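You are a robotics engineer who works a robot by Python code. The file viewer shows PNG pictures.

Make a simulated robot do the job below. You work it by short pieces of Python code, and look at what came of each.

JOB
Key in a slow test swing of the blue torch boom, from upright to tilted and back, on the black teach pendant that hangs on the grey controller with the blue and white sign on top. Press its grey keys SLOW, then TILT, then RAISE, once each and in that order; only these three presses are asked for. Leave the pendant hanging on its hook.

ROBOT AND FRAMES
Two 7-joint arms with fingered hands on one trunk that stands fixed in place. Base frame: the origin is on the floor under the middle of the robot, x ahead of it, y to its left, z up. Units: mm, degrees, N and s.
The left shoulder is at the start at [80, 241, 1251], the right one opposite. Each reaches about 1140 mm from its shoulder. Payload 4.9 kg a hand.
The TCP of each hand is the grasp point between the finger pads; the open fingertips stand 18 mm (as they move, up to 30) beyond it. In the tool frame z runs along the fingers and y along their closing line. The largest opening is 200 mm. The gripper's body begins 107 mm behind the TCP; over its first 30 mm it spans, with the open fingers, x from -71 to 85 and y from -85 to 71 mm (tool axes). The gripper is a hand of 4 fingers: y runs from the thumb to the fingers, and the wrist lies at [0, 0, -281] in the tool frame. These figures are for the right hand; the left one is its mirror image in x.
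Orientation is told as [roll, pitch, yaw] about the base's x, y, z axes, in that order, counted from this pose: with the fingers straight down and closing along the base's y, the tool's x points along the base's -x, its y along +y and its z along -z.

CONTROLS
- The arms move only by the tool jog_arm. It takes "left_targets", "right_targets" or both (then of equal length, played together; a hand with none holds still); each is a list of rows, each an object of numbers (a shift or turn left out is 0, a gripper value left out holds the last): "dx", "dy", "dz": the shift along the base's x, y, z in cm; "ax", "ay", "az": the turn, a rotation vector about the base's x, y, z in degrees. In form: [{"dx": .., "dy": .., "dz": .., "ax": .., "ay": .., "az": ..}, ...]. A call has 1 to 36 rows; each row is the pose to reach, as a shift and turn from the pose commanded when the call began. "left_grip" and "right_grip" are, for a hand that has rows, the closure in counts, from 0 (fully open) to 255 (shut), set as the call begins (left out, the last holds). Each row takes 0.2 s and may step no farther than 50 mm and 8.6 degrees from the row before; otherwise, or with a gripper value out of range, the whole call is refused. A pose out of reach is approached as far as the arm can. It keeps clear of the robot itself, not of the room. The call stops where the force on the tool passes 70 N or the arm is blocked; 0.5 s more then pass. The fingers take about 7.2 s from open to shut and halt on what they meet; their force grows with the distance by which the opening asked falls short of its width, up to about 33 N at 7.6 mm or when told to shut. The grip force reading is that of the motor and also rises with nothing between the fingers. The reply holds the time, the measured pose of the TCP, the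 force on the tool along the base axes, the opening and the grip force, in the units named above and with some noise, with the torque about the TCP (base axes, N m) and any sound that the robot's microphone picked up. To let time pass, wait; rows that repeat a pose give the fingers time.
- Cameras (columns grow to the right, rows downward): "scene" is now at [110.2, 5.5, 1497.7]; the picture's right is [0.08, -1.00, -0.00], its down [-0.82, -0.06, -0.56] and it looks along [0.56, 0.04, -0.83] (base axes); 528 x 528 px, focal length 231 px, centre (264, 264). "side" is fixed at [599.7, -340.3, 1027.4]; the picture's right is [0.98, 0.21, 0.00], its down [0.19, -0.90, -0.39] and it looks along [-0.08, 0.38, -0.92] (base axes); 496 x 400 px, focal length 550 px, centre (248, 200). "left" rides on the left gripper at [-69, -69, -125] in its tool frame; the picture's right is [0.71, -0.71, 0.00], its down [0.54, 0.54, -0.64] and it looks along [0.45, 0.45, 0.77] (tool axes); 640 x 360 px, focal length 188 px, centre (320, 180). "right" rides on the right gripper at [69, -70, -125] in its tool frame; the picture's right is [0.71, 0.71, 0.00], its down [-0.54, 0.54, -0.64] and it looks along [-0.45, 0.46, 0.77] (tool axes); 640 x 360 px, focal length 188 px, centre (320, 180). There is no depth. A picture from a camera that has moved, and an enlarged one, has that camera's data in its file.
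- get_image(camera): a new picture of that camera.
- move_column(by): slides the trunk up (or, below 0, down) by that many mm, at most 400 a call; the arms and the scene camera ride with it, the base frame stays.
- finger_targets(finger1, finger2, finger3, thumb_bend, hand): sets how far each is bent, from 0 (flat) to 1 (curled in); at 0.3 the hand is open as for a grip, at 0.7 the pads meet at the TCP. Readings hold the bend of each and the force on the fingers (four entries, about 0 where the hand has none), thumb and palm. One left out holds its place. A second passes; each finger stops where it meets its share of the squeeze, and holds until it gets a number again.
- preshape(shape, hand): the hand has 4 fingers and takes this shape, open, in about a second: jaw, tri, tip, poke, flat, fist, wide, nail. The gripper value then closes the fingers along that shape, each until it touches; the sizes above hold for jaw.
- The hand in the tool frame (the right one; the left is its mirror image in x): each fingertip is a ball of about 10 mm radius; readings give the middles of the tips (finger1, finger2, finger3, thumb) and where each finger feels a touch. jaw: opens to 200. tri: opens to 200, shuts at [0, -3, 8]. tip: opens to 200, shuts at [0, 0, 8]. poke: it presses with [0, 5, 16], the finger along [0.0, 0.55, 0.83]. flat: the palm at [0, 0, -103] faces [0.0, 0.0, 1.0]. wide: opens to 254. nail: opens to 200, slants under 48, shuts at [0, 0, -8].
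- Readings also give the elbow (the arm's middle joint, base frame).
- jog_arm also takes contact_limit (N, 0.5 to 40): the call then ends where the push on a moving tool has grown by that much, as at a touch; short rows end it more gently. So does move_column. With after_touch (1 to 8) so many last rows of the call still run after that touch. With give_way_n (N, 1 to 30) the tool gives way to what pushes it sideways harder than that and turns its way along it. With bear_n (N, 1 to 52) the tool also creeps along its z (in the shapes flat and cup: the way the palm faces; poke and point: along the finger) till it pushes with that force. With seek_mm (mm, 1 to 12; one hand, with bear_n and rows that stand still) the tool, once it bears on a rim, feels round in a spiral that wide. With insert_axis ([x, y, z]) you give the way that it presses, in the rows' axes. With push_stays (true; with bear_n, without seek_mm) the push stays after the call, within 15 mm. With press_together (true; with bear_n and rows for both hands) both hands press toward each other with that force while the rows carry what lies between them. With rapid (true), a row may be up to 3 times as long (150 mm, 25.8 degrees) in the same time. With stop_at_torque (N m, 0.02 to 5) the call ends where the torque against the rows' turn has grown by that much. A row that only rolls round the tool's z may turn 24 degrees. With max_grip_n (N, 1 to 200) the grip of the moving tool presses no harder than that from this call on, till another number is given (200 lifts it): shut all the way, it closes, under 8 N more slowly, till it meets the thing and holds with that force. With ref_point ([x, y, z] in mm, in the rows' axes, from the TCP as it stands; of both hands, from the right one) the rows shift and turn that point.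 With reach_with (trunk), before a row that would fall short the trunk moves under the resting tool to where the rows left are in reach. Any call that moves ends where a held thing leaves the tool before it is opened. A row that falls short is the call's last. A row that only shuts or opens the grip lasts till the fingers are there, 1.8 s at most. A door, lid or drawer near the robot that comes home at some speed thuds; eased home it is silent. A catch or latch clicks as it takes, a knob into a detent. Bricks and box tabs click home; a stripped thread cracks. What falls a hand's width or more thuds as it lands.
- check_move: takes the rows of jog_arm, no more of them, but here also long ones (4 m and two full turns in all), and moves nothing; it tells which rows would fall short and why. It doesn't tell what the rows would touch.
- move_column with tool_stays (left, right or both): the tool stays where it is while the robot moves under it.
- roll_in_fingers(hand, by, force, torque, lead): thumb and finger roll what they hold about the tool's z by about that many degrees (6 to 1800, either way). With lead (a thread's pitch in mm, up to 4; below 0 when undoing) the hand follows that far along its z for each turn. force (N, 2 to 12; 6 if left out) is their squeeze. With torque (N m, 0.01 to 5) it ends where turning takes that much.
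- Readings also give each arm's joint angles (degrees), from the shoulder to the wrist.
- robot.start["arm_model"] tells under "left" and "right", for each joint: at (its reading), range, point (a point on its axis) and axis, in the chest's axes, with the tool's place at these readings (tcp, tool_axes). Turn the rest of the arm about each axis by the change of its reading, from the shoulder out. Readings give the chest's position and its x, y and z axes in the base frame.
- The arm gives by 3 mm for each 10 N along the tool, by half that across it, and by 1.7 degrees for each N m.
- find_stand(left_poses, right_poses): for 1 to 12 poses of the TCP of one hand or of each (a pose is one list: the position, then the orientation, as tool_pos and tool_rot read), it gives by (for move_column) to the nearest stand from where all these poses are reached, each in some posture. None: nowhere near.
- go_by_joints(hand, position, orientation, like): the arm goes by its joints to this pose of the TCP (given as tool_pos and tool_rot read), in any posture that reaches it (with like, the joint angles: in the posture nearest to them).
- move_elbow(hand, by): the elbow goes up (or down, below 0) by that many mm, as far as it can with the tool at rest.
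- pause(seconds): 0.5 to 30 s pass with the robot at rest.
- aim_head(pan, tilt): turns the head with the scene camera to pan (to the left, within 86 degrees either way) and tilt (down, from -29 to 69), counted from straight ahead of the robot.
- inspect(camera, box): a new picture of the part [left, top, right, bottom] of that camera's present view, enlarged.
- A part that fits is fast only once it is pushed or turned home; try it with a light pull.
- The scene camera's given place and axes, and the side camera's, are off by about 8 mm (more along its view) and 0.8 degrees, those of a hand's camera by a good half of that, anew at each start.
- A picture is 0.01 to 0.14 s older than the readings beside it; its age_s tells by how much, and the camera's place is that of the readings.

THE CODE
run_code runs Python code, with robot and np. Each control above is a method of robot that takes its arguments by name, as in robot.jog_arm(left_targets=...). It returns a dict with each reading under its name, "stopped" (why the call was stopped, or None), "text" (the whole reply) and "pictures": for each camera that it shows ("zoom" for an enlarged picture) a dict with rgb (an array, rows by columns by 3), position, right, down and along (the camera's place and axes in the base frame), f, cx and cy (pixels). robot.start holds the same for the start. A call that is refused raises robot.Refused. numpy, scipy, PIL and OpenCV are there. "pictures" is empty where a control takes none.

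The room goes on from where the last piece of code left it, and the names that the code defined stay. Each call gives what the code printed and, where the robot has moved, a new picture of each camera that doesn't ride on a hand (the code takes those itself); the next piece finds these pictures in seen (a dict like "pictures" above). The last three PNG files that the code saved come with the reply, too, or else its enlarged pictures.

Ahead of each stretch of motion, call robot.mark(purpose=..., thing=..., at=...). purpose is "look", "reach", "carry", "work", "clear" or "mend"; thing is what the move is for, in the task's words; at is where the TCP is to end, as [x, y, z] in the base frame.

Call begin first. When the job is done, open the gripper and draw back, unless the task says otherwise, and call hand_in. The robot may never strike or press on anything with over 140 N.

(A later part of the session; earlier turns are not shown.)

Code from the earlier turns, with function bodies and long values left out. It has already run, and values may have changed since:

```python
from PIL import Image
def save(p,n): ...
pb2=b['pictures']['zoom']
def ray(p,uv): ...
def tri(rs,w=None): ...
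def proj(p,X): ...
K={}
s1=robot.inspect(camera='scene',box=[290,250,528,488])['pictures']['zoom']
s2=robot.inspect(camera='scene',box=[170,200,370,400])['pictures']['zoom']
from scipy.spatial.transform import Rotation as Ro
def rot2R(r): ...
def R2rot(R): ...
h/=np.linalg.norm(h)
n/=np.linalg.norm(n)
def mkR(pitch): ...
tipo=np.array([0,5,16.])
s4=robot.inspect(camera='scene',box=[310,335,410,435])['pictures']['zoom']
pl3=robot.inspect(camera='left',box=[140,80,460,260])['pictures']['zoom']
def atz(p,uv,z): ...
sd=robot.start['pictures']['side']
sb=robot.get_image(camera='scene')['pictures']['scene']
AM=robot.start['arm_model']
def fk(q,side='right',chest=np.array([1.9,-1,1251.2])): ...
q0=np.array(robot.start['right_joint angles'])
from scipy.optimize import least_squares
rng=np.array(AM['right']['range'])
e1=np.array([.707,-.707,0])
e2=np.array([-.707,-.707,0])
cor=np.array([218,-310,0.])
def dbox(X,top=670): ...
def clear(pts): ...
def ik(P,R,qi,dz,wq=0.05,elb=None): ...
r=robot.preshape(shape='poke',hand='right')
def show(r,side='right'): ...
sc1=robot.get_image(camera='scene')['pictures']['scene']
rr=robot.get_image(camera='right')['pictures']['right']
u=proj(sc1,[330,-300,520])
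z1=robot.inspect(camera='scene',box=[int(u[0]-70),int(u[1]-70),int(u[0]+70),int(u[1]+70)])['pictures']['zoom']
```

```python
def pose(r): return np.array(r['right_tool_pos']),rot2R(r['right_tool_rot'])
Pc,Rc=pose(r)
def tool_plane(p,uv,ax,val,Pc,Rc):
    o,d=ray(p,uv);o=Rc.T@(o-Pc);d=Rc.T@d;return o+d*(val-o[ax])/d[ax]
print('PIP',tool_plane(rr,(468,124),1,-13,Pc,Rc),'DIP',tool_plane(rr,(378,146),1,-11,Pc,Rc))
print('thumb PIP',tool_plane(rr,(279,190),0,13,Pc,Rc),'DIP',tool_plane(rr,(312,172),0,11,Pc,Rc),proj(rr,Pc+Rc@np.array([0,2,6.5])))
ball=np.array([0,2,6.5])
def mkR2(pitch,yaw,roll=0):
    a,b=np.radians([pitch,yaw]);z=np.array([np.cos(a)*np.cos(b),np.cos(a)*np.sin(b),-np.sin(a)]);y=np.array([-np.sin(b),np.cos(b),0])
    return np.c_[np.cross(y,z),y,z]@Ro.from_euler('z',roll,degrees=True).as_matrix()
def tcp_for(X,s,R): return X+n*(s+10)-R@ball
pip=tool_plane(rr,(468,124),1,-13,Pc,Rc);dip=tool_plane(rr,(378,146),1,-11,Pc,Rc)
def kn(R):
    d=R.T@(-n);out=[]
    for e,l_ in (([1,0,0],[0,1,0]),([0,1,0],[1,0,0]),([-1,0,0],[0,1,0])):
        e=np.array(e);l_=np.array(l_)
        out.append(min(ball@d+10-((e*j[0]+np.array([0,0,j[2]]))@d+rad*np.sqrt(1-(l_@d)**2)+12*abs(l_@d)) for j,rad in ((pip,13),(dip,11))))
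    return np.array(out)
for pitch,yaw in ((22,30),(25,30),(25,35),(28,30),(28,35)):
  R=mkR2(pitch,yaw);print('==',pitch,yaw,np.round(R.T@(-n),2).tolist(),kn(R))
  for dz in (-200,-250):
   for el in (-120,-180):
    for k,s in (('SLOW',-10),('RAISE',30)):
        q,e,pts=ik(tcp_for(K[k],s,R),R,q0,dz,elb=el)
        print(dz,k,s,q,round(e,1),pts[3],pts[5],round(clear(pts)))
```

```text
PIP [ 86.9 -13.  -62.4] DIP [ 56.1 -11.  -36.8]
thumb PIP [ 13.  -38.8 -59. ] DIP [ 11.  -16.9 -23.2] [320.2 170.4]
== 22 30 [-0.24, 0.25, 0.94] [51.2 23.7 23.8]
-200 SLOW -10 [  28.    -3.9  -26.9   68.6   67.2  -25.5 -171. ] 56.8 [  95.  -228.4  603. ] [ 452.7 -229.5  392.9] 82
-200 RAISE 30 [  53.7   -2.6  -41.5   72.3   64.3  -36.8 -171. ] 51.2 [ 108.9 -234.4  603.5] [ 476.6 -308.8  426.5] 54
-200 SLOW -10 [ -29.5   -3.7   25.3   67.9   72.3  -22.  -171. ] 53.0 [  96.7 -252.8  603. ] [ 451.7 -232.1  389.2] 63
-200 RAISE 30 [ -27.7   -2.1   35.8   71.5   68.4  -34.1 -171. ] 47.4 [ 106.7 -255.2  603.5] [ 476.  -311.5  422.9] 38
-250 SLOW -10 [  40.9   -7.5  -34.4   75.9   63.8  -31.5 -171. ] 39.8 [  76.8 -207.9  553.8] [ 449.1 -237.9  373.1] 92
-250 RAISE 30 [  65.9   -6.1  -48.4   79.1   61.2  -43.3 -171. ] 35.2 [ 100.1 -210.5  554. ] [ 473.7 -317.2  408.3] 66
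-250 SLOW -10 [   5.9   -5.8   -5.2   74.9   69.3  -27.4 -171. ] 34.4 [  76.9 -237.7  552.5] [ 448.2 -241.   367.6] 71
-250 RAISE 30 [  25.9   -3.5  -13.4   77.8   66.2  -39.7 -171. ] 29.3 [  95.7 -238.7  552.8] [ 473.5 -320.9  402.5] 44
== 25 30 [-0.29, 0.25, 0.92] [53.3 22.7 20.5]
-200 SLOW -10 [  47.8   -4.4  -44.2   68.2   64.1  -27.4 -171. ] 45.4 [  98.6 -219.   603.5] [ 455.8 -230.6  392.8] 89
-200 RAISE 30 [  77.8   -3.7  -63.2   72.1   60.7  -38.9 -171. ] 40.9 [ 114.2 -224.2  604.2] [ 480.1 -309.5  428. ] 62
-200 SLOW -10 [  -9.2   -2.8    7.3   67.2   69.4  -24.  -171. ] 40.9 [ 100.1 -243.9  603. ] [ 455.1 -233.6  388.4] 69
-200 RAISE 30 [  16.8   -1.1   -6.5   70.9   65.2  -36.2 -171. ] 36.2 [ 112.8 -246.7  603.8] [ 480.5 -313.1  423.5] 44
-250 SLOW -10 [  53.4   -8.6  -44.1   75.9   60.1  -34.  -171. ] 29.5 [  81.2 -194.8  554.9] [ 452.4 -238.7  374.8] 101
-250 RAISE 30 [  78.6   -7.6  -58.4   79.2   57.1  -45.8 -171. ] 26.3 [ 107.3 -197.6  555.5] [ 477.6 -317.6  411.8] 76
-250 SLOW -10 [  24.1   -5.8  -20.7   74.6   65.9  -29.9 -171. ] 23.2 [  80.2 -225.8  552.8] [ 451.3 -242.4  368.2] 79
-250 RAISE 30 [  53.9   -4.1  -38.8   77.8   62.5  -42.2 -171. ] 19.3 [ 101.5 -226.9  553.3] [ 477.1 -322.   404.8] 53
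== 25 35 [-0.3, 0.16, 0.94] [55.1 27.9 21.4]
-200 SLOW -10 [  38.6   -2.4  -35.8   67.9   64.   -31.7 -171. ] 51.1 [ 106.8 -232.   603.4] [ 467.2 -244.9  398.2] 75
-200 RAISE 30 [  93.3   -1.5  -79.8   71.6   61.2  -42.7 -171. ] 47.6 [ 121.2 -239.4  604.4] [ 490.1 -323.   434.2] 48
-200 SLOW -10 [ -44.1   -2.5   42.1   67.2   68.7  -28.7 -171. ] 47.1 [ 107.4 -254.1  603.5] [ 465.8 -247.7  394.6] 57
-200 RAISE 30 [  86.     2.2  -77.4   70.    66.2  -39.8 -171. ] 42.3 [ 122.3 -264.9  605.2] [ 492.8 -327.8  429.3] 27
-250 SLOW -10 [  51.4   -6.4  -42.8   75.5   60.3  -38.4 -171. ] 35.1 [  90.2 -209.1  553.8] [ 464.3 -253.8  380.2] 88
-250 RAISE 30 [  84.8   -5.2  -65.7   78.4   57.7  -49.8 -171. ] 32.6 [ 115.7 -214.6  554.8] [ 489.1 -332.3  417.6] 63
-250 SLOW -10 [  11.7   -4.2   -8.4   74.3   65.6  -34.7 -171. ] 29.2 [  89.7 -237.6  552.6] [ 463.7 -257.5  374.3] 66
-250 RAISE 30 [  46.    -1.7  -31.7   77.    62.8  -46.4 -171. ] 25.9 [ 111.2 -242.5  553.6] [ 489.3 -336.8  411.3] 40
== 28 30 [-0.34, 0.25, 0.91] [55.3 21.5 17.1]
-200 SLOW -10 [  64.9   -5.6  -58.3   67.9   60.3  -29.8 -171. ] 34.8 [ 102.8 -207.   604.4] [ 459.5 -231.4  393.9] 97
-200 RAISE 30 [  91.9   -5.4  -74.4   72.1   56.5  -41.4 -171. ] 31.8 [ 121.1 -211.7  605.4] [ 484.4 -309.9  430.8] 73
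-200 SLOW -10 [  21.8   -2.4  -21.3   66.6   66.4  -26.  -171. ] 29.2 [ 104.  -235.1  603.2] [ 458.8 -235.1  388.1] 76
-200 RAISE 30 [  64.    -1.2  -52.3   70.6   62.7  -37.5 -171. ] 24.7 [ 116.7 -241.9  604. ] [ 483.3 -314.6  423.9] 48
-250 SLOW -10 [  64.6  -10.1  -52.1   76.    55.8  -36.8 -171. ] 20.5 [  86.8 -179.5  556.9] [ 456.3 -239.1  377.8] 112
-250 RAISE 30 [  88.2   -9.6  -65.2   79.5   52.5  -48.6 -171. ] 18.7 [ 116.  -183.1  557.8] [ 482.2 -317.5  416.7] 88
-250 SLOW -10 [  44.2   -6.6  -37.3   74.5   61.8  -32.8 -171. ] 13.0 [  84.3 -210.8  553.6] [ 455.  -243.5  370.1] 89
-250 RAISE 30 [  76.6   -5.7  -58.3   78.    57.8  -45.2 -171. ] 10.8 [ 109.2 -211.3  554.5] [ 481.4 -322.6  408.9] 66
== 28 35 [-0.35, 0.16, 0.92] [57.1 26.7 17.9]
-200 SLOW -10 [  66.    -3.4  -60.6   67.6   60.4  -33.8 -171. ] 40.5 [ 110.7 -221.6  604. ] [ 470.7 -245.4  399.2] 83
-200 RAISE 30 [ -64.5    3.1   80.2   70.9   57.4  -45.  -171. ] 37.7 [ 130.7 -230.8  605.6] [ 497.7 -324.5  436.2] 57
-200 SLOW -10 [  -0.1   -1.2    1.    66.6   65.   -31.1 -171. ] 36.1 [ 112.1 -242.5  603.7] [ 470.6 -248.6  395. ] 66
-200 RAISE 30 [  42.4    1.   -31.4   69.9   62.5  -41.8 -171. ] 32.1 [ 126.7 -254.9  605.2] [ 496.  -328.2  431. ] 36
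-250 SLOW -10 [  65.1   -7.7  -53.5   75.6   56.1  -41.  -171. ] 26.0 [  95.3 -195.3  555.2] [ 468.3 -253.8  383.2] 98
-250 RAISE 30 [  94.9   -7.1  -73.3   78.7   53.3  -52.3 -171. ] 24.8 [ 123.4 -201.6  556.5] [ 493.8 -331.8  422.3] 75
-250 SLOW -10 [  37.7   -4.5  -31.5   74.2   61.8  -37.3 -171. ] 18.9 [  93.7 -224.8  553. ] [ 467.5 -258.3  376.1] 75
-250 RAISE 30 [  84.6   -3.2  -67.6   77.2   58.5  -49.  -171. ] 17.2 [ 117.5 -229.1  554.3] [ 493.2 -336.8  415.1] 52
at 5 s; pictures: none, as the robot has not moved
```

```python
for pitch,yaw,roll in ((25,30,85),(27,30,85),(27,27,85),(25,25,90)):
  R=mkR2(pitch,yaw,roll);print('==',pitch,yaw,roll,np.round(R[:,1],2).tolist(),np.round(R.T@(-n),2).tolist(),kn(R),np.degrees(Ro.from_matrix(R@Rc.T).magnitude()))
  for dz in (-180,-220,-250):
   for el in (None,-170):
    for k,s in (('SLOW',60),('RAISE',30)):
        q,e,pts=ik(tcp_for(K[k],s,R),R,q0,dz,elb=el)
        q,e,pts=ik(tcp_for(K[k],s,R),R,q,dz)
        print(dz,el,k,s,q,round(e,1),pts[3],pts[5],round(clear(pts)))
```

```text
== 25 30 85 [0.32, 0.29, 0.9] [0.22, 0.31, 0.92] [24.1 19.7 48.8] 83.31889207769466
-180 None SLOW 60 [  63.5   -6.3  -43.2   58.7   85.9  -41.8 -121.4] 0.0 [  97.  -211.8  623.8] [ 395.1 -301.1  349.4] 62
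-180 None RAISE 30 [  32.8    3.6  -22.4   55.9   89.9  -36.7 -113.2] 0.0 [ 144.8 -264.6  627.9] [ 472.6 -331.1  382.4] 29
-180 -170 SLOW 60 [  92.6  -12.2  -58.2   58.7   73.8  -49.6 -123.3] 0.0 [ 118.7 -170.3  629.9] [ 395.1 -301.1  349.4] 89
-180 -170 RAISE 30 [ -50.5   16.8   94.3   55.9   61.1  -54.3 -119.6] 0.0 [ 192.5 -170.4  642.9] [ 472.6 -331.1  382.4] 118
-220 None SLOW 60 [  73.9  -13.5  -43.7   69.5   70.7  -49.2 -113.7] 0.0 [  86.9 -161.7  589.7] [ 395.1 -301.   349.4] 85
-220 None RAISE 30 [  42.3   -0.2  -29.3   66.7   78.5  -39.  -101.9] 0.0 [ 119.4 -250.   584.4] [ 472.6 -331.1  382.4] 37
-220 -170 SLOW 60 [  69.1  -12.5  -41.2   69.5   72.4  -47.7 -113.1] 0.0 [  82.1 -170.1  588.2] [ 395.1 -301.   349.4] 80
-220 -170 RAISE 30 [ 106.    -6.2  -83.2   66.7   70.9  -45.4 -104.5] 0.1 [ 131.7 -211.3  586.6] [ 472.5 -331.   382.5] 68
-250 None SLOW 60 [  71.6  -16.1  -40.2   76.5   65.8  -51.6 -108.6] 0.0 [  75.9 -144.3  563.2] [ 395.1 -301.   349.4] 90
-250 None RAISE 30 [ 46.4  -2.6 -31.5  73.5  71.5 -41.6 -95.3] 0.0 [ 106.2 -237.7  553.3] [ 472.6 -331.1  382.4] 43
-250 -170 SLOW 60 [  57.9  -13.5  -32.9   76.5   69.8  -47.3 -106.2] 0.0 [  61.6 -169.8  558.6] [ 395.  -301.   349.4] 76
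-250 -170 RAISE 30 [ 101.5  -12.1  -70.9   73.5   61.1  -52.3 -101.7] 0.0 [ 134.7 -170.4  561.6] [ 472.6 -331.1  382.4] 96
== 27 30 85 [0.35, 0.3, 0.89] [0.22, 0.35, 0.91] [23.6 17.5 47.9] 81.89215904889795
-180 None SLOW 60 [  63.3   -7.2  -42.6   60.9   80.7  -41.2 -116.9] 0.0 [  93.8 -206.5  624.1] [ 398.8 -298.9  358.5] 65
-180 None RAISE 30 [  34.3    3.2  -24.2   58.    84.5  -36.  -107.9] 0.0 [ 141.5 -263.1  627.3] [ 476.3 -328.9  391.4] 31
-180 -170 SLOW 60 [  88.1  -12.   -55.8   60.9   71.4  -47.8 -119.3] 0.0 [ 112.1 -170.4  629.4] [ 398.8 -298.9  358.5] 89
-180 -170 RAISE 30 [ -53.1   16.    94.1   58.    59.5  -52.6 -115.5] 0.0 [ 185.3 -170.4  641. ] [ 476.3 -328.9  391.4] 116
-220 None SLOW 60 [  69.8  -13.2  -41.7   71.3   68.   -47.6 -109.6] 0.0 [  81.2 -164.6  589.1] [ 398.8 -298.9  358.5] 84
-220 None RAISE 30 [ 42.5  -0.5 -29.7  68.3  73.5 -39.  -97.2] 0.0 [ 117.9 -248.4  584.2] [ 476.3 -328.9  391.4] 38
-220 -170 SLOW 60 [  66.7  -12.6  -40.    71.3   69.   -46.6 -109.1] 0.0 [  78.3 -170.1  588.2] [ 398.8 -298.9  358.5] 81
-220 -170 RAISE 30 [ 106.    -8.2  -80.6   68.3   64.7  -47.1 -101.7] 0.0 [ 135.3 -197.9  588.1] [ 476.3 -328.9  391.5] 80
-250 None SLOW 60 [  68.6  -15.9  -39.1   78.1   62.9  -50.4 -104.6] 0.0 [  71.1 -147.   562.6] [ 398.8 -298.9  358.5] 90
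-250 None RAISE 30 [ 46.1  -2.7 -31.6  75.   67.  -41.8 -90.9] 0.0 [ 105.6 -236.9  553.3] [ 476.3 -328.9  391.4] 45
-250 -170 SLOW 60 [  56.5  -13.7  -32.3   78.1   66.1  -46.7 -102.3] 0.0 [  59.1 -169.8  558.7] [ 398.8 -298.9  358.5] 77
-250 -170 RAISE 30 [100.1 -12.  -70.6  75.   57.8 -51.9 -98.2] 0.0 [ 132.6 -170.5  561.4] [ 476.3 -328.9  391.4] 97
== 27 27 85 [0.36, 0.28, 0.89] [0.27, 0.34, 0.9] [20.2 16.6 50.2] 83.72630202868206
-180 None SLOW 60 [ 105.8  -21.9  -53.9   62.    58.3  -55.5 -125.4] 0.0 [ 151.7 -112.2  647.7] [ 392.4 -287.1  358.5] 128
-180 None RAISE 30 [  36.3    1.9  -26.9   59.5   85.   -32.6 -106.8] 0.0 [ 133.  -257.3  626. ] [ 469.9 -317.1  391.4] 37
-180 -170 SLOW 60 [  79.9  -12.   -50.7   62.    74.9  -43.4 -118.5] 0.0 [ 100.1 -170.2  628.7] [ 392.4 -287.1  358.5] 90
-180 -170 RAISE 30 [ 106.    -3.3  -89.9   62.1   77.3  -35.9 -105.8] 8.3 [ 127.  -228.8  625.2] [ 463.  -312.3  396.6] 59
-220 None SLOW 60 [  76.8  -16.6  -44.    72.2   65.5  -47.7 -110.9] 0.0 [  85.4 -138.3  594.6] [ 392.4 -287.1  358.5] 101
-220 None RAISE 30 [ 44.5  -1.9 -32.   69.6  72.7 -35.9 -95.5] 0.0 [ 110.2 -240.5  583.6] [ 469.9 -317.1  391.4] 46
-220 -170 SLOW 60 [  60.5  -13.1  -36.1   72.2   70.9  -42.2 -107.9] 0.0 [  67.5 -169.9  588.4] [ 392.4 -287.1  358.5] 84
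-220 -170 RAISE 30 [ 103.3  -12.2  -73.2   69.6   61.3  -47.1 -102.7] 0.0 [ 137.8 -170.2  592.1] [ 469.9 -317.1  391.4] 102
-250 None SLOW 60 [  72.1  -18.5  -40.1   79.    61.7  -49.1 -105.3] 0.0 [  71.4 -127.4  567.3] [ 392.4 -287.1  358.5] 102
-250 None RAISE 30 [ 47.9  -4.2 -33.5  76.1  65.7 -38.8 -89.1] 0.0 [  98.4 -227.8  553.1] [ 469.9 -317.1  391.4] 53
-250 -170 SLOW 60 [  51.5  -14.4  -29.4   79.    67.2  -42.2 -100.7] 0.0 [  48.8 -169.7  559.3] [ 392.4 -287.   358.5] 81
-250 -170 RAISE 30 [ 92.  -11.6 -65.   76.1  58.7 -47.5 -95.7] 0.0 [ 120.3 -170.6  560. ] [ 469.9 -317.1  391.4] 96
== 25 25 90 [0.38, 0.18, 0.91] [0.33, 0.28, 0.9] [17.2 19.4 54.1] 89.4870363995796
-180 None SLOW 60 [ 106.   -22.2  -52.8   60.5   62.   -55.1 -123.7] 0.0 [ 152.  -110.8  648.1] [ 384.4 -280.7  349.4] 128
-180 None RAISE 30 [  36.4    1.5  -27.4   58.4   91.9  -30.8 -107.5] 0.0 [ 130.5 -255.2  625.6] [ 462.  -310.7  382.4] 39
-180 -170 SLOW 60 [  78.8  -12.   -49.8   60.5   80.7  -42.1 -117.9] 0.0 [  98.2 -170.   628.6] [ 384.4 -280.7  349.4] 91
-180 -170 RAISE 30 [ 106.    -3.5  -89.8   60.4   83.4  -34.5 -106.1] 6.1 [ 127.6 -226.9  625.3] [ 457.2 -307.3  386.6] 61
-220 None SLOW 60 [  90.2  -21.7  -46.6   71.    63.1  -52.7 -113.2] 0.0 [ 110.7 -103.   605.6] [ 384.4 -280.7  349.4] 120
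-220 None RAISE 30 [ 46.2  -2.6 -33.6  68.8  77.8 -33.7 -94.9] 0.0 [ 106.7 -236.3  583.4] [ 462.  -310.7  382.4] 50
-220 -170 SLOW 60 [  58.7  -13.3  -34.9   71.    76.6  -40.2 -106.9] 0.0 [  64.1 -169.7  588.5] [ 384.4 -280.7  349.4] 85
-220 -170 RAISE 30 [  99.9  -12.   -70.5   68.8   66.1  -44.7 -100.6] 0.0 [ 132.2 -170.3  591.4] [ 462.  -310.7  382.4] 101
-250 None SLOW 60 [  80.6  -21.7  -42.2   77.9   62.4  -51.4 -106.1] 0.0 [  85.2 -102.2  574.7] [ 384.4 -280.7  349.4] 115
-250 None RAISE 30 [ 50.2  -5.1 -35.3  75.5  69.7 -36.6 -87.9] 0.0 [  94.5 -221.5  553.2] [ 462.  -310.7  382.4] 59
-250 -170 SLOW 60 [ 49.6 -14.7 -28.2  77.9  72.4 -39.7 -99.3] 0.0 [  44.5 -169.6  559.7] [ 384.4 -280.7  349.4] 82
-250 -170 RAISE 30 [ 87.9 -11.5 -61.5  75.5  63.1 -44.6 -93.2] 0.0 [ 114.  -170.5  559.5] [ 462.  -310.7  382.4] 95
at 5 s; pictures: none, as the robot has not moved
```

```python
Rg=mkR2(27,27,88);DZ=-230
print(kn(Rg))
def row(dp,rv=(0,0,0)): return dict(dx=float(dp[0]/10),dy=float(dp[1]/10),dz=float(dp[2]/10),ax=float(rv[0]),ay=float(rv[1]),az=float(rv[2]))
def ease(N): 
    t=np.arange(1,N+1)/N; return t*t*(3-2*t)
wr=np.array([0,0,-281.])
Pg=tcp_for(K['SLOW'],42,Rg)+np.array([0,0,-DZ])
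rv=Ro.from_matrix(Rg@Rc.T).as_rotvec()
W0=Pc+Rc@wr;W1=Pg+Rg@wr
rows=[];q=q0.copy()
for s in ease(16):
    R=Ro.from_rotvec(rv*s).as_matrix()@Rc;P=W0*(1-s)+W1*s-R@wr
    rows.append(row(P-Pc,np.degrees(rv*s)))
    q,e,pts=ik(P,R,q,0,wq=0.2);print(P,q,round(e,1),pts[3],pts[5],round(clear(pts)))
print(robot.check_move(right_targets=rows)['text'])
for k,s in (('SLOW',42),('SLOW',-8),('SLOW',20),('TILT',20),('TILT',-8),('TILT',20),('RAISE',20),('RAISE',-8)):
    q,e,pts=ik(tcp_for(K[k],s,Rg),Rg,q,DZ,wq=0.2);print(k,s,q,round(e,1),pts[3],pts[5],round(clear(pts)))
# left arm with its tool staying
ql=np.array(robot.start['left_joint angles']);Pl,Rl,_=fk(ql,'left')
for dz in (-80,-160,-230):
    ch=np.array([1.9,-1,1251.2+dz]);qi=ql.copy()
    ql=least_squares(lambda q:np.r_[fk(q,'left',ch)[0]-Pl,300*Ro.from_matrix(fk(q,'left',ch)[1]@Rl.T).as_rotvec(),0.2*(q-qi)],qi).x
    print(dz,ql,fk(ql,'left',ch)[2][3:6].round().tolist())
```

```text
[19.3 17.3 51.3]
[ 405.3 -287.4  383.8] [  45.5  -15.5  -25.7   88.9   -6.3  -75.  -108.4] 0.0 [  34.5 -169.7  810.5] [ 403.8 -289.9  664.5] 88
[ 411.  -278.4  381.6] [  46.   -15.4  -26.1   88.4   -4.3  -74.1 -107.3] 0.0 [  35.5 -169.3  810.5] [ 403.9 -289.4  662. ] 88
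[ 420.5 -264.7  378.9] [  46.8  -15.4  -26.8   87.7   -1.2  -72.6 -105.7] 0.0 [  37.1 -168.7  810.5] [ 403.9 -288.6  658.1] 88
[ 433.5 -247.9  376.7] [  47.8  -15.3  -27.6   86.7    2.9  -70.6 -103.7] 0.0 [  39.2 -168.   810.4] [ 404.  -287.6  653. ] 88
[ 449.9 -229.3  376. ] [  49.   -15.1  -28.5   85.6    7.8  -68.  -101.6] 0.1 [  41.7 -167.3  810.3] [ 404.1 -286.4  647. ] 88
[ 469.3 -210.6  377.6] [ 50.3 -14.9 -29.6  84.3  13.4 -65.  -99.6] 0.1 [  44.6 -166.8  810.1] [ 404.2 -285.1  640.4] 88
[ 490.9 -193.1  382. ] [ 51.7 -14.7 -30.7  82.9  19.5 -61.7 -97.9] 0.1 [  47.7 -166.5  809.9] [ 404.3 -283.6  633.2] 89
[ 513.8 -178.3  389.1] [ 53.  -14.5 -31.9  81.4  26.  -58.1 -96.7] 0.1 [  51.  -166.5  809.7] [ 404.4 -282.2  625.9] 89
[ 536.8 -166.9  398.5] [ 54.3 -14.2 -33.1  79.9  32.9 -54.4 -96. ] 0.1 [  54.3 -166.9  809.5] [ 404.6 -280.7  618.5] 90
[ 558.8 -159.3  409.6] [ 55.6 -13.9 -34.3  78.4  40.1 -50.9 -96. ] 0.1 [  57.6 -167.5  809.2] [ 404.7 -279.3  611.4] 90
[ 578.7 -155.5  421.5] [ 56.8 -13.6 -35.4  77.   47.2 -47.7 -96.6] 0.1 [  60.7 -168.2  808.9] [ 404.8 -278.   604.7] 90
[ 595.9 -154.7  433.1] [ 57.9 -13.3 -36.5  75.7  54.1 -45.  -97.8] 0.2 [  63.7 -169.   808.7] [ 404.9 -276.8  598.8] 91
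[ 609.6 -156.   443.4] [ 59.  -13.  -37.5  74.5  60.3 -42.9 -99.2] 0.2 [  66.3 -169.7  808.5] [ 405.  -275.9  593.7] 92
[ 619.6 -158.2  451.5] [  59.9  -12.9  -38.3   73.6   65.3  -41.4 -100.7] 0.1 [  68.4 -170.2  808.3] [ 405.1 -275.1  589.8] 92
[ 625.8 -160.1  456.9] [  60.5  -12.7  -38.9   73.    68.7  -40.5 -101.8] 0.1 [  69.8 -170.5  808.2] [ 405.1 -274.6  587.2] 92
[ 627.9 -160.9  458.7] [  60.7  -12.7  -39.1   72.8   69.9  -40.2 -102.2] 0.0 [  70.3 -170.6  808.2] [ 405.1 -274.5  586.3] 93
every row is in reach
right fingertips at the last pose, as now bent (base frame): [[584.0, -146.0, 475.0], [613.0, -166.0, 504.0], [614.0, -202.0, 476.0], [634.0, -156.0, 457.0]]
SLOW 42 [  60.7  -12.7  -39.1   72.8   70.   -40.2 -102.3] 0.0 [  70.3 -170.7  578.2] [ 405.1 -274.5  356.2] 93
SLOW -8 [ 58.   -6.8 -48.9  67.3  76.3 -29.9 -99.7] 0.4 [  93.  -203.3  574.3] [ 440.3 -239.9  350.4] 96
SLOW 20 [  58.9  -10.2  -42.7   70.4   72.6  -35.6 -101.1] 0.2 [  78.7 -185.1  576.1] [ 420.8 -259.2  353.3] 96
TILT 20 [ 58.7  -7.8 -43.4  74.7  66.7 -37.5 -91.5] 0.4 [  88.3 -200.3  574.5] [ 450.3 -283.5  389.6] 80
TILT -8 [ 56.3  -4.3 -47.9  71.7  69.  -31.7 -88.7] 0.2 [ 102.5 -219.7  573.6] [ 470.2 -264.   386.7] 77
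TILT 20 [ 58.   -7.7 -42.8  74.8  66.6 -37.3 -91.2] 0.2 [  88.1 -201.3  574.4] [ 450.6 -283.3  390. ] 80
RAISE 20 [ 56.7  -2.1 -44.7  70.8  70.3 -35.7 -89.9] 0.2 [ 111.9 -237.   573.7] [ 476.8 -310.   390.3] 52
RAISE -8 [ 52.8   1.6 -47.9  67.5  73.8 -30.  -88.2] 0.2 [ 128.8 -255.   575.4] [ 496.7 -290.7  386.9] 46
-80 [-23.7  -2.3   2.4  98.4   0.  -96.  111.3] [[102.0, 232.0, 723.0], [229.0, 183.0, 696.0], [489.0, 82.0, 726.0]]
-160 [ -23.7   -1.3    2.4  108.4   -0.  -107.1  111.3] [[110.0, 229.0, 643.0], [239.0, 179.0, 643.0], [489.0, 82.0, 726.0]]
-230 [ -23.6    1.3    2.5  115.6   -0.1 -116.9  111.1] [[128.0, 221.0, 575.0], [255.0, 172.0, 599.0], [489.0, 82.0, 726.0]]
at 5 s; pictures: scene, side
```

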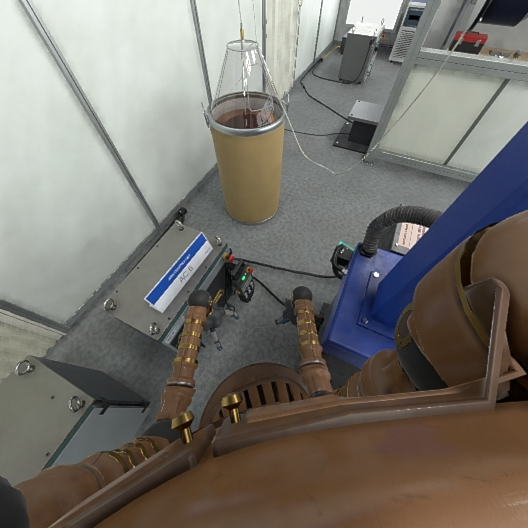

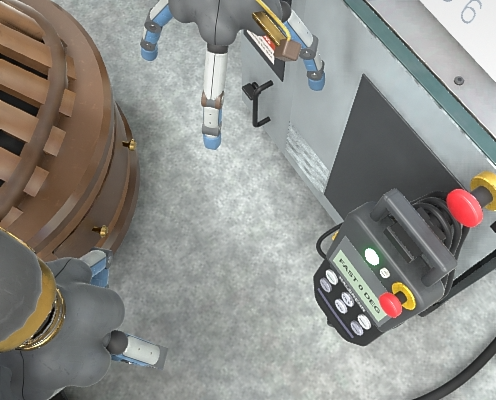

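```python
DZ=-200
RK={'SLOW':mkR2(28,29,88),'TILT':mkR2(25,26,84),'RAISE':mkR2(24,23,80)}
for k in RK: print(k,kn(RK[k]),np.round(RK[k].T@(-n),2).tolist())
from scipy.spatial.transform import Slerp
def interp(Pa,Ra,Pb,Rb,ss):
    rv=Ro.from_matrix(Rb@Ra.T).as_rotvec()
    return [(Pa*(1-s)+Pb*s,Ro.from_rotvec(rv*s).as_matrix()@Ra) for s in ss]
seq=[('SLOW',42),('SLOW',-6),('SLOW',18),('TILT',18),('TILT',-6),('TILT',18),('RAISE',18),('RAISE',-6)]
def sim(q,verbose=False):
    cl=[];mx=0
    for (ka,sa),(kb,sb_) in zip(seq,seq[1:]):
        for P,R in interp(tcp_for(K[ka],sa,RK[ka]),RK[ka],tcp_for(K[kb],sb_,RK[kb]),RK[kb],[.33,.67,1]):
            q,e,pts=ik(P,R,q,DZ,wq=0.1);mx=max(mx,e)
        cl.append(round(clear(pts)))
    print('   ->',cl,round(mx,1),q,pts[3])
Ps=tcp_for(K['SLOW'],42,RK['SLOW'])
cands={}
for nm,qi,el in (('a',q0,-190),('b',q0,-170),('c',q0,-150),('d',q0,-135),('e',np.array([-60,20,110,65,60,-50,-115.]),-140),('f',np.array([-60,20,110,65,60,-50,-115.]),-110)):
    q,e,pts=ik(Ps,RK['SLOW'],qi,DZ,elb=el);q,e,pts=ik(Ps,RK['SLOW'],q,DZ);cands[nm]=q
    print(nm,q,round(e,1),pts[3],pts[5],round(clear(pts)));sim(q)
```

```text
SLOW [21.2 16.7 49.4] [0.25, 0.35, 0.9]
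TILT [19.9 18.2 51.4] [0.28, 0.32, 0.91]
RAISE [17.7 17.2 52.6] [0.31, 0.32, 0.89]
a [  65.5   -9.3  -45.2   65.7   74.1  -39.7 -107. ] 0.0 [  89.  -190.2  605.5] [ 411.3 -281.3  360.7] 83
   -> [74, 83, 74, 67, 74, 49, 38] 0.1 [  55.5    4.1  -56.    59.   100.1  -22.3 -117.2] [ 139.5 -267.4  607.3]
b [  77.6  -11.8  -51.7   65.7   70.1  -43.1 -108.7] 0.0 [  97.7 -170.3  608.6] [ 411.3 -281.3  360.7] 96
   -> [83, 95, 86, 72, 85, 48, 30] 0.2 [  64.3    5.4  -67.6   59.   103.7  -20.7 -118.1] [ 139.8 -277.3  608. ]
c [  86.8  -14.6  -54.9   65.7   65.9  -46.6 -110.7] 0.0 [ 109.1 -150.2  612.9] [ 411.3 -281.3  360.7] 109
   -> [124, 119, 113, 120, 115, 94, 91] 9.9 [ 106.    -6.6  -90.    62.1   80.5  -31.2 -113.9] [ 134.2 -203.7  607.5]
d [  92.8  -17.   -56.    65.7   62.6  -49.4 -112.5] 0.0 [ 119.8 -135.2  617.2] [ 411.3 -281.3  360.7] 118
   -> [142, 131, 128, 140, 129, 95, 91] 9.9 [ 106.    -6.6  -90.    62.1   80.5  -31.2 -113.9] [ 134.2 -203.7  607.5]
e [ -88.9   16.3  124.2   65.7   63.6  -48.6 -112. ] 0.0 [ 116.5 -139.5  615.9] [ 411.3 -281.3  360.7] 115
   -> [138, 128, 123, 135, 125, 118, 137] 0.1 [ -62.    16.2   96.1   58.9   68.8  -42.1 -120.8] [ 173.2 -154.6  621.1]
f [ -77.9   21.5  124.2   65.7   56.3  -54.5 -116.3] 0.0 [ 143.4 -109.8  627.1] [ 411.3 -281.3  360.7] 136
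   -> [166, 152, 151, 166, 152, 149, 165] 0.0 [ -58.6   22.4  104.6   58.9   60.3  -48.2 -124.9] [ 198.1 -125.6  634.3]
at 5 s; pictures: none, as the robot has not moved
```

```python
RK={'SLOW':mkR2(28,28,88),'TILT':mkR2(28,28,88),'RAISE':mkR2(28,28,88)}
for ro in (85,88,92,96): print(ro,kn(mkR2(28,28,ro)))
for DZ in (-210,-235,-260):
  for RKr in (mkR2(28,28,88),mkR2(27,23,86)):
    RK['RAISE']=RKr;print('DZ',DZ,kn(RKr))
    Ps=tcp_for(K['SLOW'],42,RK['SLOW'])
    for nm,qi,el in (('b',q0,-170),('c',q0,-150),('d',q0,-135)):
        q,e,pts=ik(Ps,RK['SLOW'],qi,DZ,elb=el);q,e,pts=ik(Ps,RK['SLOW'],q,DZ)
        print(nm,q,round(e,1),pts[3],pts[5],round(clear(pts)));sim(q)
print('switch',tri([ray(pl3,(240,250)),ray(s2,(150,335))]))
for hh in (470,490,510,530):
    o,d=ray(pl3,(247,250));print(hh,o+d*(hh-o@h)/(d@h))
o,d=ray(pl3,(192,265));print('yellow',o+d*(535-o@h)/(d@h));o,d=ray(s2,(140,325));print('yellow',o+d*(535-o@h)/(d@h))
print('base stud',tri([ray(sd,(131,144)),ray(pl3,(465,129))]),tri([ray(sd,(103,232)),ray(pl3,(592,32))]))
```

```text
85 [21.1 15.9 49.1]
88 [20.1 16.4 50.2]
92 [18.9 17.3 51.6]
96 [17.8 18.2 53. ]
DZ -210 [20.1 16.4 50.2]
b [  70.3  -12.   -46.4   68.6   69.7  -41.5 -105.6] 0.0 [  86.4 -170.1  598.3] [ 409.2 -277.4  360.7] 95
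   -> [91, 97, 80, 71, 79, 40, 29] 0.1 [ 60.5   4.8 -59.9  63.2  79.9 -27.7 -91.1] [ 140.1 -275.   597.9]
c [  80.1  -14.6  -50.7   68.6   66.1  -44.9 -107.6] 0.0 [  96.8 -150.2  602.2] [ 409.2 -277.4  360.7] 107
   -> [113, 114, 96, 84, 95, 38, 17] 0.1 [ 69.1   6.8 -72.1  63.2  82.8 -25.4 -90.3] [ 140.4 -288.9  599.2]
d [  86.4  -16.8  -52.5   68.6   63.2  -47.6 -109.4] 0.0 [ 106.4 -135.2  606.1] [ 409.2 -277.4  360.7] 116
   -> [134, 127, 114, 118, 115, 71, 84] 12.5 [106.   -6.  -90.   66.7  66.6 -36.4 -93.8] [ 132.9 -208.1  597. ]
DZ -210 [15.4 15.7 53.4]
b [  70.3  -12.   -46.4   68.6   69.7  -41.5 -105.6] 0.0 [  86.4 -170.1  598.3] [ 409.2 -277.4  360.7] 95
   -> [91, 97, 80, 71, 79, 60, 46] 0.1 [ 62.7   2.2 -61.1  64.3  80.4 -23.1 -93.4] [ 129.6 -258.5  595.6]
c [  80.1  -14.6  -50.7   68.6   66.1  -44.9 -107.6] 0.0 [  96.8 -150.2  602.2] [ 409.2 -277.4  360.7] 107
   -> [113, 114, 96, 84, 95, 69, 37] 0.1 [ 74.4   3.8 -75.5  64.3  82.4 -21.3 -92.7] [ 129.5 -269.3  596.2]
d [  86.4  -16.8  -52.5   68.6   63.2  -47.6 -109.4] 0.0 [ 106.4 -135.2  606.1] [ 409.2 -277.4  360.7] 116
   -> [134, 127, 114, 118, 115, 106, 96] 2.7 [106.   -7.5 -89.2  65.   69.7 -32.4 -98.2] [ 135.9 -197.7  598.2]
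DZ -235 [20.1 16.4 50.2]
b [ 60.6 -12.8 -38.9  74.5  66.5 -41.5 -99.3] 0.0 [  69.5 -169.9  573.3] [ 409.2 -277.4  360.7] 92
   -> [96, 97, 80, 78, 80, 51, 45] 0.0 [ 55.2   1.3 -49.5  69.2  69.7 -32.1 -84.8] [ 127.3 -254.4  570.2]
c [  70.8  -15.   -44.2   74.5   63.8  -44.7 -101.4] 0.0 [  78.8 -150.1  576.9] [ 409.2 -277.4  360.7] 103
   -> [110, 109, 92, 87, 92, 55, 42] 0.0 [ 65.4   1.7 -60.4  69.2  70.1 -31.6 -84.5] [ 127.  -257.5  570.3]
d [  77.3  -16.8  -46.9   74.5   61.5  -47.2 -103.2] 0.0 [  87.3 -135.1  580.4] [ 409.2 -277.4  360.7] 112
   -> [124, 120, 104, 101, 104, 59, 39] 0.0 [ 73.4   2.3 -69.4  69.2  70.7 -31.  -84. ] [ 126.6 -261.8  570.4]
DZ -235 [15.4 15.7 53.4]
b [ 60.6 -12.8 -38.9  74.5  66.5 -41.5 -99.3] 0.0 [  69.5 -169.9  573.3] [ 409.2 -277.4  360.7] 92
   -> [96, 97, 80, 78, 80, 67, 61] 0.0 [ 56.3  -1.1 -50.3  70.2  69.3 -27.1 -85.9] [ 116.8 -239.3  569.1]
c [  70.8  -15.   -44.2   74.5   63.8  -44.7 -101.4] 0.0 [  78.8 -150.1  576.9] [ 409.2 -277.4  360.7] 103
   -> [110, 109, 92, 87, 92, 75, 63] 0.0 [ 68.   -1.4 -61.3  70.2  69.  -27.5 -86.3] [ 117.2 -236.3  569.1]
d [  77.3  -16.8  -46.9   74.5   61.5  -47.2 -103.2] 0.0 [  87.3 -135.1  580.4] [ 409.2 -277.4  360.7] 112
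   -> [124, 120, 104, 101, 104, 86, 68] 0.1 [ 79.   -2.2 -71.   70.2  68.3 -28.4 -87. ] [ 117.9 -230.4  569.3]
DZ -260 [20.1 16.4 50.2]
b [ 53.5 -13.7 -33.5  79.9  63.2 -41.9 -93.4] 0.0 [  55.4 -169.8  548.9] [ 409.2 -277.4  360.7] 90
   -> [99, 96, 81, 81, 80, 56, 53] 0.0 [ 50.1  -0.8 -42.1  74.6  63.1 -35.2 -79.5] [ 117.2 -242.7  544.1]
c [ 63.6 -15.6 -39.2  79.9  61.1 -44.9 -95.7] 0.0 [  63.9 -150.   552.2] [ 409.2 -277.4  360.7] 100
   -> [110, 107, 91, 90, 91, 61, 55] 0.0 [ 60.3  -1.  -52.   74.6  63.  -35.4 -79.7] [ 117.5 -241.2  544.1]
d [ 70.3 -17.2 -42.4  79.9  59.4 -47.3 -97.5] 0.0 [  71.6 -135.1  555.4] [ 409.2 -277.4  360.7] 108
   -> [121, 117, 100, 99, 100, 66, 56] 0.0 [ 68.1  -1.2 -59.4  74.6  62.8 -35.7 -79.9] [ 117.7 -239.4  544.1]
DZ -260 [15.4 15.7 53.4]
b [ 53.5 -13.7 -33.5  79.9  63.2 -41.9 -93.4] 0.0 [  55.4 -169.8  548.9] [ 409.2 -277.4  360.7] 90
   -> [99, 96, 81, 81, 80, 70, 68] 0.0 [ 50.8  -3.  -43.   75.6  62.  -29.9 -79.6] [ 106.4 -229.2  543.5]
c [ 63.6 -15.6 -39.2  79.9  61.1 -44.9 -95.7] 0.0 [  63.9 -150.   552.2] [ 409.2 -277.4  360.7] 100
   -> [110, 107, 91, 90, 91, 78, 73] 0.0 [ 61.8  -3.7 -52.7  75.6  61.6 -30.8 -80.6] [ 107.4 -222.8  543.8]
d [ 70.3 -17.2 -42.4  79.9  59.4 -47.3 -97.5] 0.0 [  71.6 -135.1  555.4] [ 409.2 -277.4  360.7] 108
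   -> [121, 117, 100, 99, 100, 86, 79] 0.0 [ 70.6  -4.7 -59.9  75.6  61.  -31.9 -81.7] [ 108.8 -215.   544.2]
switch (array([477.8, 218.3, 381.7]), [0.1, 0.1])
470 [494.8 166.6 426. ]
490 [473.2 217.2 379.4]
510 [451.6 267.9 332.8]
530 [430.  318.5 286.3]
yellow [493.3 261.  379.5]
yellow [506.8 247.2 348.6]
base stud (array([290.9,  90.3, 139.1]), [3.4, 3.4]) (array([288.5, -79.3, 129.5]), [1.3, 1.3])
at 5 s; pictures: none, as the robot has not moved
```

```python
import cv2
u=proj(sc1,[330,-450,690]);z2=robot.inspect(camera='scene',box=[int(u[0]-75),int(u[1]-75),int(u[0]+75),int(u[1]+75)])['pictures']['zoom']; save(z2,'z2.png')
print(z1['position'],s1['position'])
print('plate corner',tri([ray(s4,(316,63)),ray(z1,(338,186.5))]))
print('bolt',tri([ray(s1,(278,307)),ray(z1,(488.5,253))]))
print('lamp',tri([ray(pb2,(257,234)),ray(z1,(33,95))]))
sift=cv2.SIFT_create(contrastThreshold=0.01)
def match(pA,pB,sA=1,sB=1):
    g=lambda p,s:cv2.resize(cv2.cvtColor(p['rgb'].astype(np.uint8),cv2.COLOR_RGB2GRAY),None,fx=s,fy=s,interpolation=cv2.INTER_CUBIC)
    ka,da=sift.detectAndCompute(g(pA,sA),None);kb,db=sift.detectAndCompute(g(pB,sB),None)
    ms=[m for m,m2 in cv2.BFMatcher().knnMatch(da,db,k=2) if m.distance<0.7*m2.distance]
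    return [((np.array(ka[m.queryIdx].pt)+.25)/sA,(np.array(kb[m.trainIdx].pt)+.25)/sB) for m in ms]
for a_,b_ in sorted(match(s1,z2,2,1.25),key=lambda t:t[0][0]):
    X,e=tri([ray(s1,a_),ray(z2,b_)])
    if e[0]<4 and a_[0]>100: print(a_,X,e[0])
```

```text
071.2 -1143.3   -34.9] 0.6
[298.6  63.6] [ 1180.6 -1245.8  -152. ] 1.0
[300.   58.2] [ 1127.6 -1168.3   -34. ] 0.4
[300.4  89.5] [  988.6 -1114.3   -11.8] 0.4
[300.4  89.5] [  988.6 -1114.3   -11.8] 0.4
[300.8  85.3] [ 1021.7 -1142.    -40.7] 0.6
[301.   56.3] [ 1100.2 -1133.8    18.1] 0.9
[301.3 110.9] [  943.1 -1139.6   -76.2] 0.9
[301.9 223.8] [ 319.1 -468.   774.2] 2.0
[302.1  62.5] [ 1097.3 -1154.8   -13.9] 0.2
[302.3 307.1] [ 232.3 -498.2  674.5] 0.9
[302.3 109.4] [  929.  -1116.8   -38. ] 0.8
[302.6  93.4] [  977.3 -1120.7   -16.8] 0.6
[302.6  55.6] [ 1042.  -1068.4   111. ] 0.1
[302.6  52.7] [ 1134.6 -1165.3    -9.6] 0.7
[302.9  74. ] [ 1048.5 -1140.5   -11. ] 1.0
[303.4  69.3] [ 1079.8 -1162.4   -29.4] 0.4
[304.2  99.7] [  954.9 -1120.1   -18.9] 0.8
[304.4 108.3] [  921.9 -1109.1   -16.6] 0.8
[304.7  58.9] [ 1107.3 -1162.4    -7. ] 0.8
[305.3  89.7] [  989.9 -1131.    -12.9] 0.4
[305.3  89.7] [  989.9 -1131.    -12.9] 0.4
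[305.3  53.4] [ 1150.2 -1194.5   -35.9] 0.6
[305.6  90.1] [  953.5 -1086.1    48. ] 0.1
[305.6  90.1] [  953.5 -1086.1    48. ] 0.1
[306.2  66.6] [ 1086.8 -1169.8   -22.2] 0.5
[306.2  66.6] [ 1086.8 -1169.8   -22.2] 0.5
[306.2 204.9] [ 364.5 -516.9  723.9] 0.4
[306.6  82.5] [ 1015.7 -1141.4    -9. ] 0.5
[306.7  62.2] [ 1098.8 -1170.2   -13.1] 0.4
[307.3  58. ] [ 1098.6 -1156.7    13.4] 0.3
[307.3  58. ] [ 1098.6 -1156.7    13.4] 0.3
[307.3 109.4] [  922.6 -1122.5   -23.5] 0.7
[307.3 109.4] [  922.6 -1122.5   -23.5] 0.7
[308.9  69.8] [ 1066.2 -1164.9    -9.3] 0.5
[308.9  69.8] [ 1066.2 -1164.9    -9.3] 0.5
[309.3  87.6] [  977.  -1118.7    24. ] 0.6
[309.5  82.9] [ 1022.8 -1160.5   -22.2] 0.4
[309.5  82.9] [ 1022.8 -1160.5   -22.2] 0.4
[309.7 194.7] [ 383.7 -534.3  712.7] 0.2
[309.7  79. ] [ 1047.7 -1178.3   -38. ] 0.5
[310.2  66.6] [ 1084.1 -1179.    -16.7] 0.5
[311.   73.1] [ 1056.1 -1170.8   -13. ] 0.4
[312.5  83.7] [ 1025.4 -1176.4   -31. ] 0.6
[312.6  96.3] [  965.6 -1145.9   -10.9] 0.6
[313.6 121.8] [ 492.6 -559.7  738.9] 1.4
[314.4  94.8] [ 1023.1 -1223.2  -102.4] 1.2
[314.6  85.7] [ 1004.9 -1163.5    -8.6] 0.5
[314.7  66.8] [ 1083.7 -1193.2   -16. ] 0.9
[314.8 224. ] [ 344.2 -532.5  710. ] 3.4
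[316.3  75.4] [ 1043.1 -1179.2    -5.3] 0.7
[316.3  75.4] [ 1043.1 -1179.2    -5.3] 0.7
[316.4  81.3] [ 1030.6 -1185.3   -21.7] 0.4
[317.9  70.8] [ 1057.4 -1185.1     2. ] 0.6
[318.3 200.5] [ 374.1 -541.7  716.5] 0.4
[319.   68.2] [ 1082.3 -1210.    -20.5] 0.7
[319.2  84.9] [ 1030.1 -1207.2   -43.9] 0.6
[320.4  88.7] [  993.6 -1177.     -6.2] 0.4
[320.4  88.7] [  993.6 -1177.     -6.2] 0.4
[320.5  76.3] [ 1039.  -1189.6    -1.8] 0.3
[320.5  76.3] [ 1039.  -1189.6    -1.8] 0.3
[321.2  84.1] [  986.4 -1152.2    35.8] 0.2
[321.2  80.5] [ 1021.8 -1186.     -1.5] 0.8
[321.3  65.8] [ 1090.8 -1218.6   -17.4] 0.5
[322.3 215.5] [ 349.4 -531.4  730.6] 1.3
[322.8  90.1] [  997.6 -1195.    -21.4] 0.6
[322.9  78.3] [ 1049.4 -1218.3   -31. ] 0.5
[323.1  81.4] [ 1016.6 -1188.      2.9] 0.6
[323.3  76.1] [ 1050.7 -1212.7   -18.9] 0.6
[323.4 265.1] [ 263.3 -466.1  794.3] 2.3
[323.4  62. ] [ 1116.8 -1243.1   -32.4] 0.5
[323.7  74.4] [ 1061.6 -1221.4   -24.9] 0.5
[324.1 145.3] [ 466.6 -583.2  712.7] 0.1
[324.1  85.4] [ 1018.8 -1209.4   -26.4] 0.6
[325.6 175.9] [ 419.6 -576.   702.5] 0.1
[326.5  76.6] [ 1057.6 -1233.2   -31.7] 0.6
[326.5  76.6] [ 1057.6 -1233.2   -31.7] 0.6
[326.7  89.3] [ 1022.3 -1237.8   -57.5] 0.9
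[326.8  83.5] [ 1002.  -1187.     15.7] 0.3
[326.9  95.9] [  971.4 -1194.    -11.9] 0.1
[327.2  65.5] [ 1061.1 -1198.     32.5] 0.5
[327.6  60.4] [ 1116.7 -1250.1   -20.4] 0.4
[327.9  99.5] [  965.  -1202.1   -23.6] 0.2
[328.  294.1] [ 222.8 -420.8  856.5] 1.6
[328.1 198.4] [ 376.  -552.4  723.4] 0.5
[328.6  81.9] [ 1027.7 -1220.8   -16.3] 0.8
[329.2 157.3] [ 515.5 -706.   550.6] 0.7
[330.3  75.9] [ 1069.  -1257.3   -44.1] 0.6
[330.3  75.9] [ 1069.  -1257.3   -44.1] 0.6
[330.4  76. ] [ 1058.9 -1244.6   -28.3] 0.5
[330.6  79.3] [  996.2 -1174.2    53.6] 0.0
[331.1  69. ] [ 1061.5 -1223.4    11.7] 0.6
[331.6 215.1] [ 354.5 -554.3  717.3] 0.5
[332.4 202.2] [ 369.6 -553.9  727.9] 0.1
[333.  118.1] [ 523.3 -624.2  700.3] 0.2
[333.2  86.4] [ 1008.8 -1226.7   -11.8] 0.5
[333.5 228. ] [ 340.6 -563.7  698.3] 0.0
[333.6  89.6] [ 1010.8 -1243.4   -36.2] 0.6
[333.7  66.4] [ 1097.6 -1267.7   -26.5] 0.3
[334.1 121.9] [ 487.2 -578.5  757.3] 0.0
[334.2  99.1] [  942.6 -1187.3    20.6] 0.5
[334.4  69.1] [ 1063.9 -1236.5     8.9] 0.5
[334.8  73.8] [ 1072.7 -1267.4   -34.1] 0.3
[335.3  78.5] [ 1029.1 -1229.5     5.7] 0.8
[335.3  78.5] [ 1029.1 -1229.5     5.7] 0.8
[335.5 195.2] [ 383.  -566.9  721.3] 0.0
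[335.6  81.4] [ 1038.7 -1254.2   -27.2] 0.1
[335.9  72.2] [ 1042.7 -1225.2    23.5] 0.7
[336.7  66.4] [ 1102.6 -1283.8   -34.1] 0.8
[336.7 141.3] [ 475.1 -606.7  711. ] 1.0
[336.7 141.3] [ 475.1 -606.7  711. ] 1.0
[337.8  75.9] [ 1055.8 -1262.2   -19.1] 0.4
[337.8  70.2] [ 1083.5 -1276.6   -26.6] 0.2
[338.8  67. ] [ 1080.1 -1262.7    -1.1] 0.4
[339.6  82.3] [ 1016.3 -1239.6     4.7] 0.4
[339.9  80. ] [ 1031.7 -1252.     -4.8] 0.0
[340.3 205.7] [ 360.9 -553.6  741.7] 0.2
[340.7 164.6] [ 427.1 -582.   734.1] 0.1
[341.4  77. ] [ 1041.  -1257.8    -1.3] 0.3
[342.   65.7] [ 1070.  -1254.4    23.5] 0.4
[342.2 181.6] [ 408.6 -591.4  712.3] 0.1
[343.4 208.7] [ 357.4 -558.4  739.1] 0.2
[343.9  78.2] [ 1037.8 -1265.6    -2.6] 0.5
[343.9  78.2] [ 1037.8 -1265.6    -2.6] 0.5
[345.2  66.2] [ 1090.4 -1292.7    -9.5] 0.3
[345.5 160.1] [ 434.5 -591.4  734.6] 0.2
[346.   81.6] [ 1020.2 -1260.8     5.8] 0.4
[346.3 179.3] [ 410.5 -594.8  717.7] 0.0
[346.9 215.5] [ 347.1 -557.6  742.3] 0.0
[351.4 176.6] [ 416.  -605.3  716.3] 0.0
[351.5  68.7] [ 1071.4 -1296.      6.9] 0.4
[351.5  76.5] [ 1040.5 -1285.      6.7] 0.5
[351.5  72.2] [ 1058.1 -1292.      5.6] 0.5
[351.5 306.4] [ 166.7 -238.5 1149.8] 2.1
[355.4 199.3] [ 378.6 -593.8  722.3] 0.1
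[355.4 199.3] [ 378.6 -593.8  722.3] 0.1
[356.5 190.2] [ 401.4 -619.3  698.2] 0.1
[356.5 216.4] [ 359.8 -601.5  702.4] 0.5
[357.3  72.6] [ 1068.6 -1325.6   -11.4] 0.6
[357.3  70.4] [ 1079.1 -1331.3   -13.9] 0.6
[370.6 155. ] [ 455.4 -650.9  713.7] 0.2
[372.7 215.9] [ 355.6 -609.8  722.7] 0.0
[372.8 147.6] [ 450.2 -625.4  753.4] 0.0
[376.4 150.8] [ 466.5 -669.4  705.6] 0.2
[379.5 157.8] [ 453.4 -666.5  709.6] 0.0
[380.7 176.8] [ 429.4 -672.2  690.2] 0.1
[380.8 130.2] [ 476.3 -640.1  765.8] 2.2
[384.3 190.4] [ 398.7 -649.3  713.8] 0.1
[385.1 213.6] [ 352.3 -608.   748.9] 0.4
[385.8 465.2] [ 103.6  -64.8 1392.6] 0.7
[385.8 144.9] [ 559.3 -843.7  527.9] 1.5
[387.3 169.9] [ 430.  -663.   718.4] 0.3
[390.7 122.7] [ 472.7 -631.5  795.1] 0.2
[391.3 165.2] [ 440.  -675.7  714.6] 0.1
[391.5 181.8] [ 415.3 -669.6  709.8] 0.3
[393.  185.2] [ 406.8 -663.1  717.3] 0.0
[393.6 135.4] [ 627.8 -951.1  436.5] 0.2
[394.5 196.6] [ 381.9 -640.5  738.1] 0.2
[396.9 113.7] [ 478. -629.  814.] 0.5
[397.  148.1] [ 583.5 -917.7  468.4] 0.5
[404.9 151.8] [ 480.2 -737.7  680.6] 0.4
[404.9 151.8] [ 480.2 -737.7  680.6] 0.4
[409.9 129.5] [ 615.4 -938.   494.7] 0.2
[409.9 129.5] [ 615.4 -938.   494.7] 0.2
[409.9 162.7] [ 494.1 -807.   604.4] 0.1
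[411.3 127.1] [ 602.2 -909.2  529.9] 0.7
[413.5 405.3] [ 116.1 -189.9 1235. ] 0.2
[418.  128.8] [ 588.1 -899.3  552.9] 0.6
[418.  128.8] [ 588.1 -899.3  552.9] 0.6
[418.1 123.6] [ 599.9 -905.1  552.1] 0.7
[427.2 156.8] [ 515. -859.  587.] 0.4
[429.6 158.5] [ 506.3 -849.8  599.9] 0.3
[430.  121.5] [ 602.6 -922.7  561. ] 0.2
[432.3 421.6] [ 111.1 -184.3 1249.2] 0.2
[436.7 202.7] [ 271.8 -426.2 1030.4] 2.5
[439.9 196.3] [ 350.2 -610.2  842.7] 1.3
[440.1 112.6] [ 585.5 -877.9  636.7] 3.5
[441.2 196.5] [ 339.9 -585.6  870.2] 1.1
[441.9 111.3] [ 584.6 -875.6  641.2] 1.7
[443.  196.7] [ 327.1 -555.   904.5] 0.9
[448.3 213.9] [ 347.1 -661.4  789.5] 2.4
[449.5  99.5] [ 342.8 -419.  1094.5] 1.8
[461.  384.3] [ 123.6 -189.1 1263.9] 0.4
[472.1 129.3] [ 565.8 -943.3  611.2] 0.1
[474.5 109.2] [ 380.7 -523.4 1016. ] 0.2
[480.8 105.5] [ 328.3 -420.6 1115.6] 0.5
[499.3 367.6] [ 123.  -157.3 1317.2] 2.4
[500.9 172. ] [ 232.4 -303.2 1214.9] 2.6
at 5 s; pictures: z2.png
```

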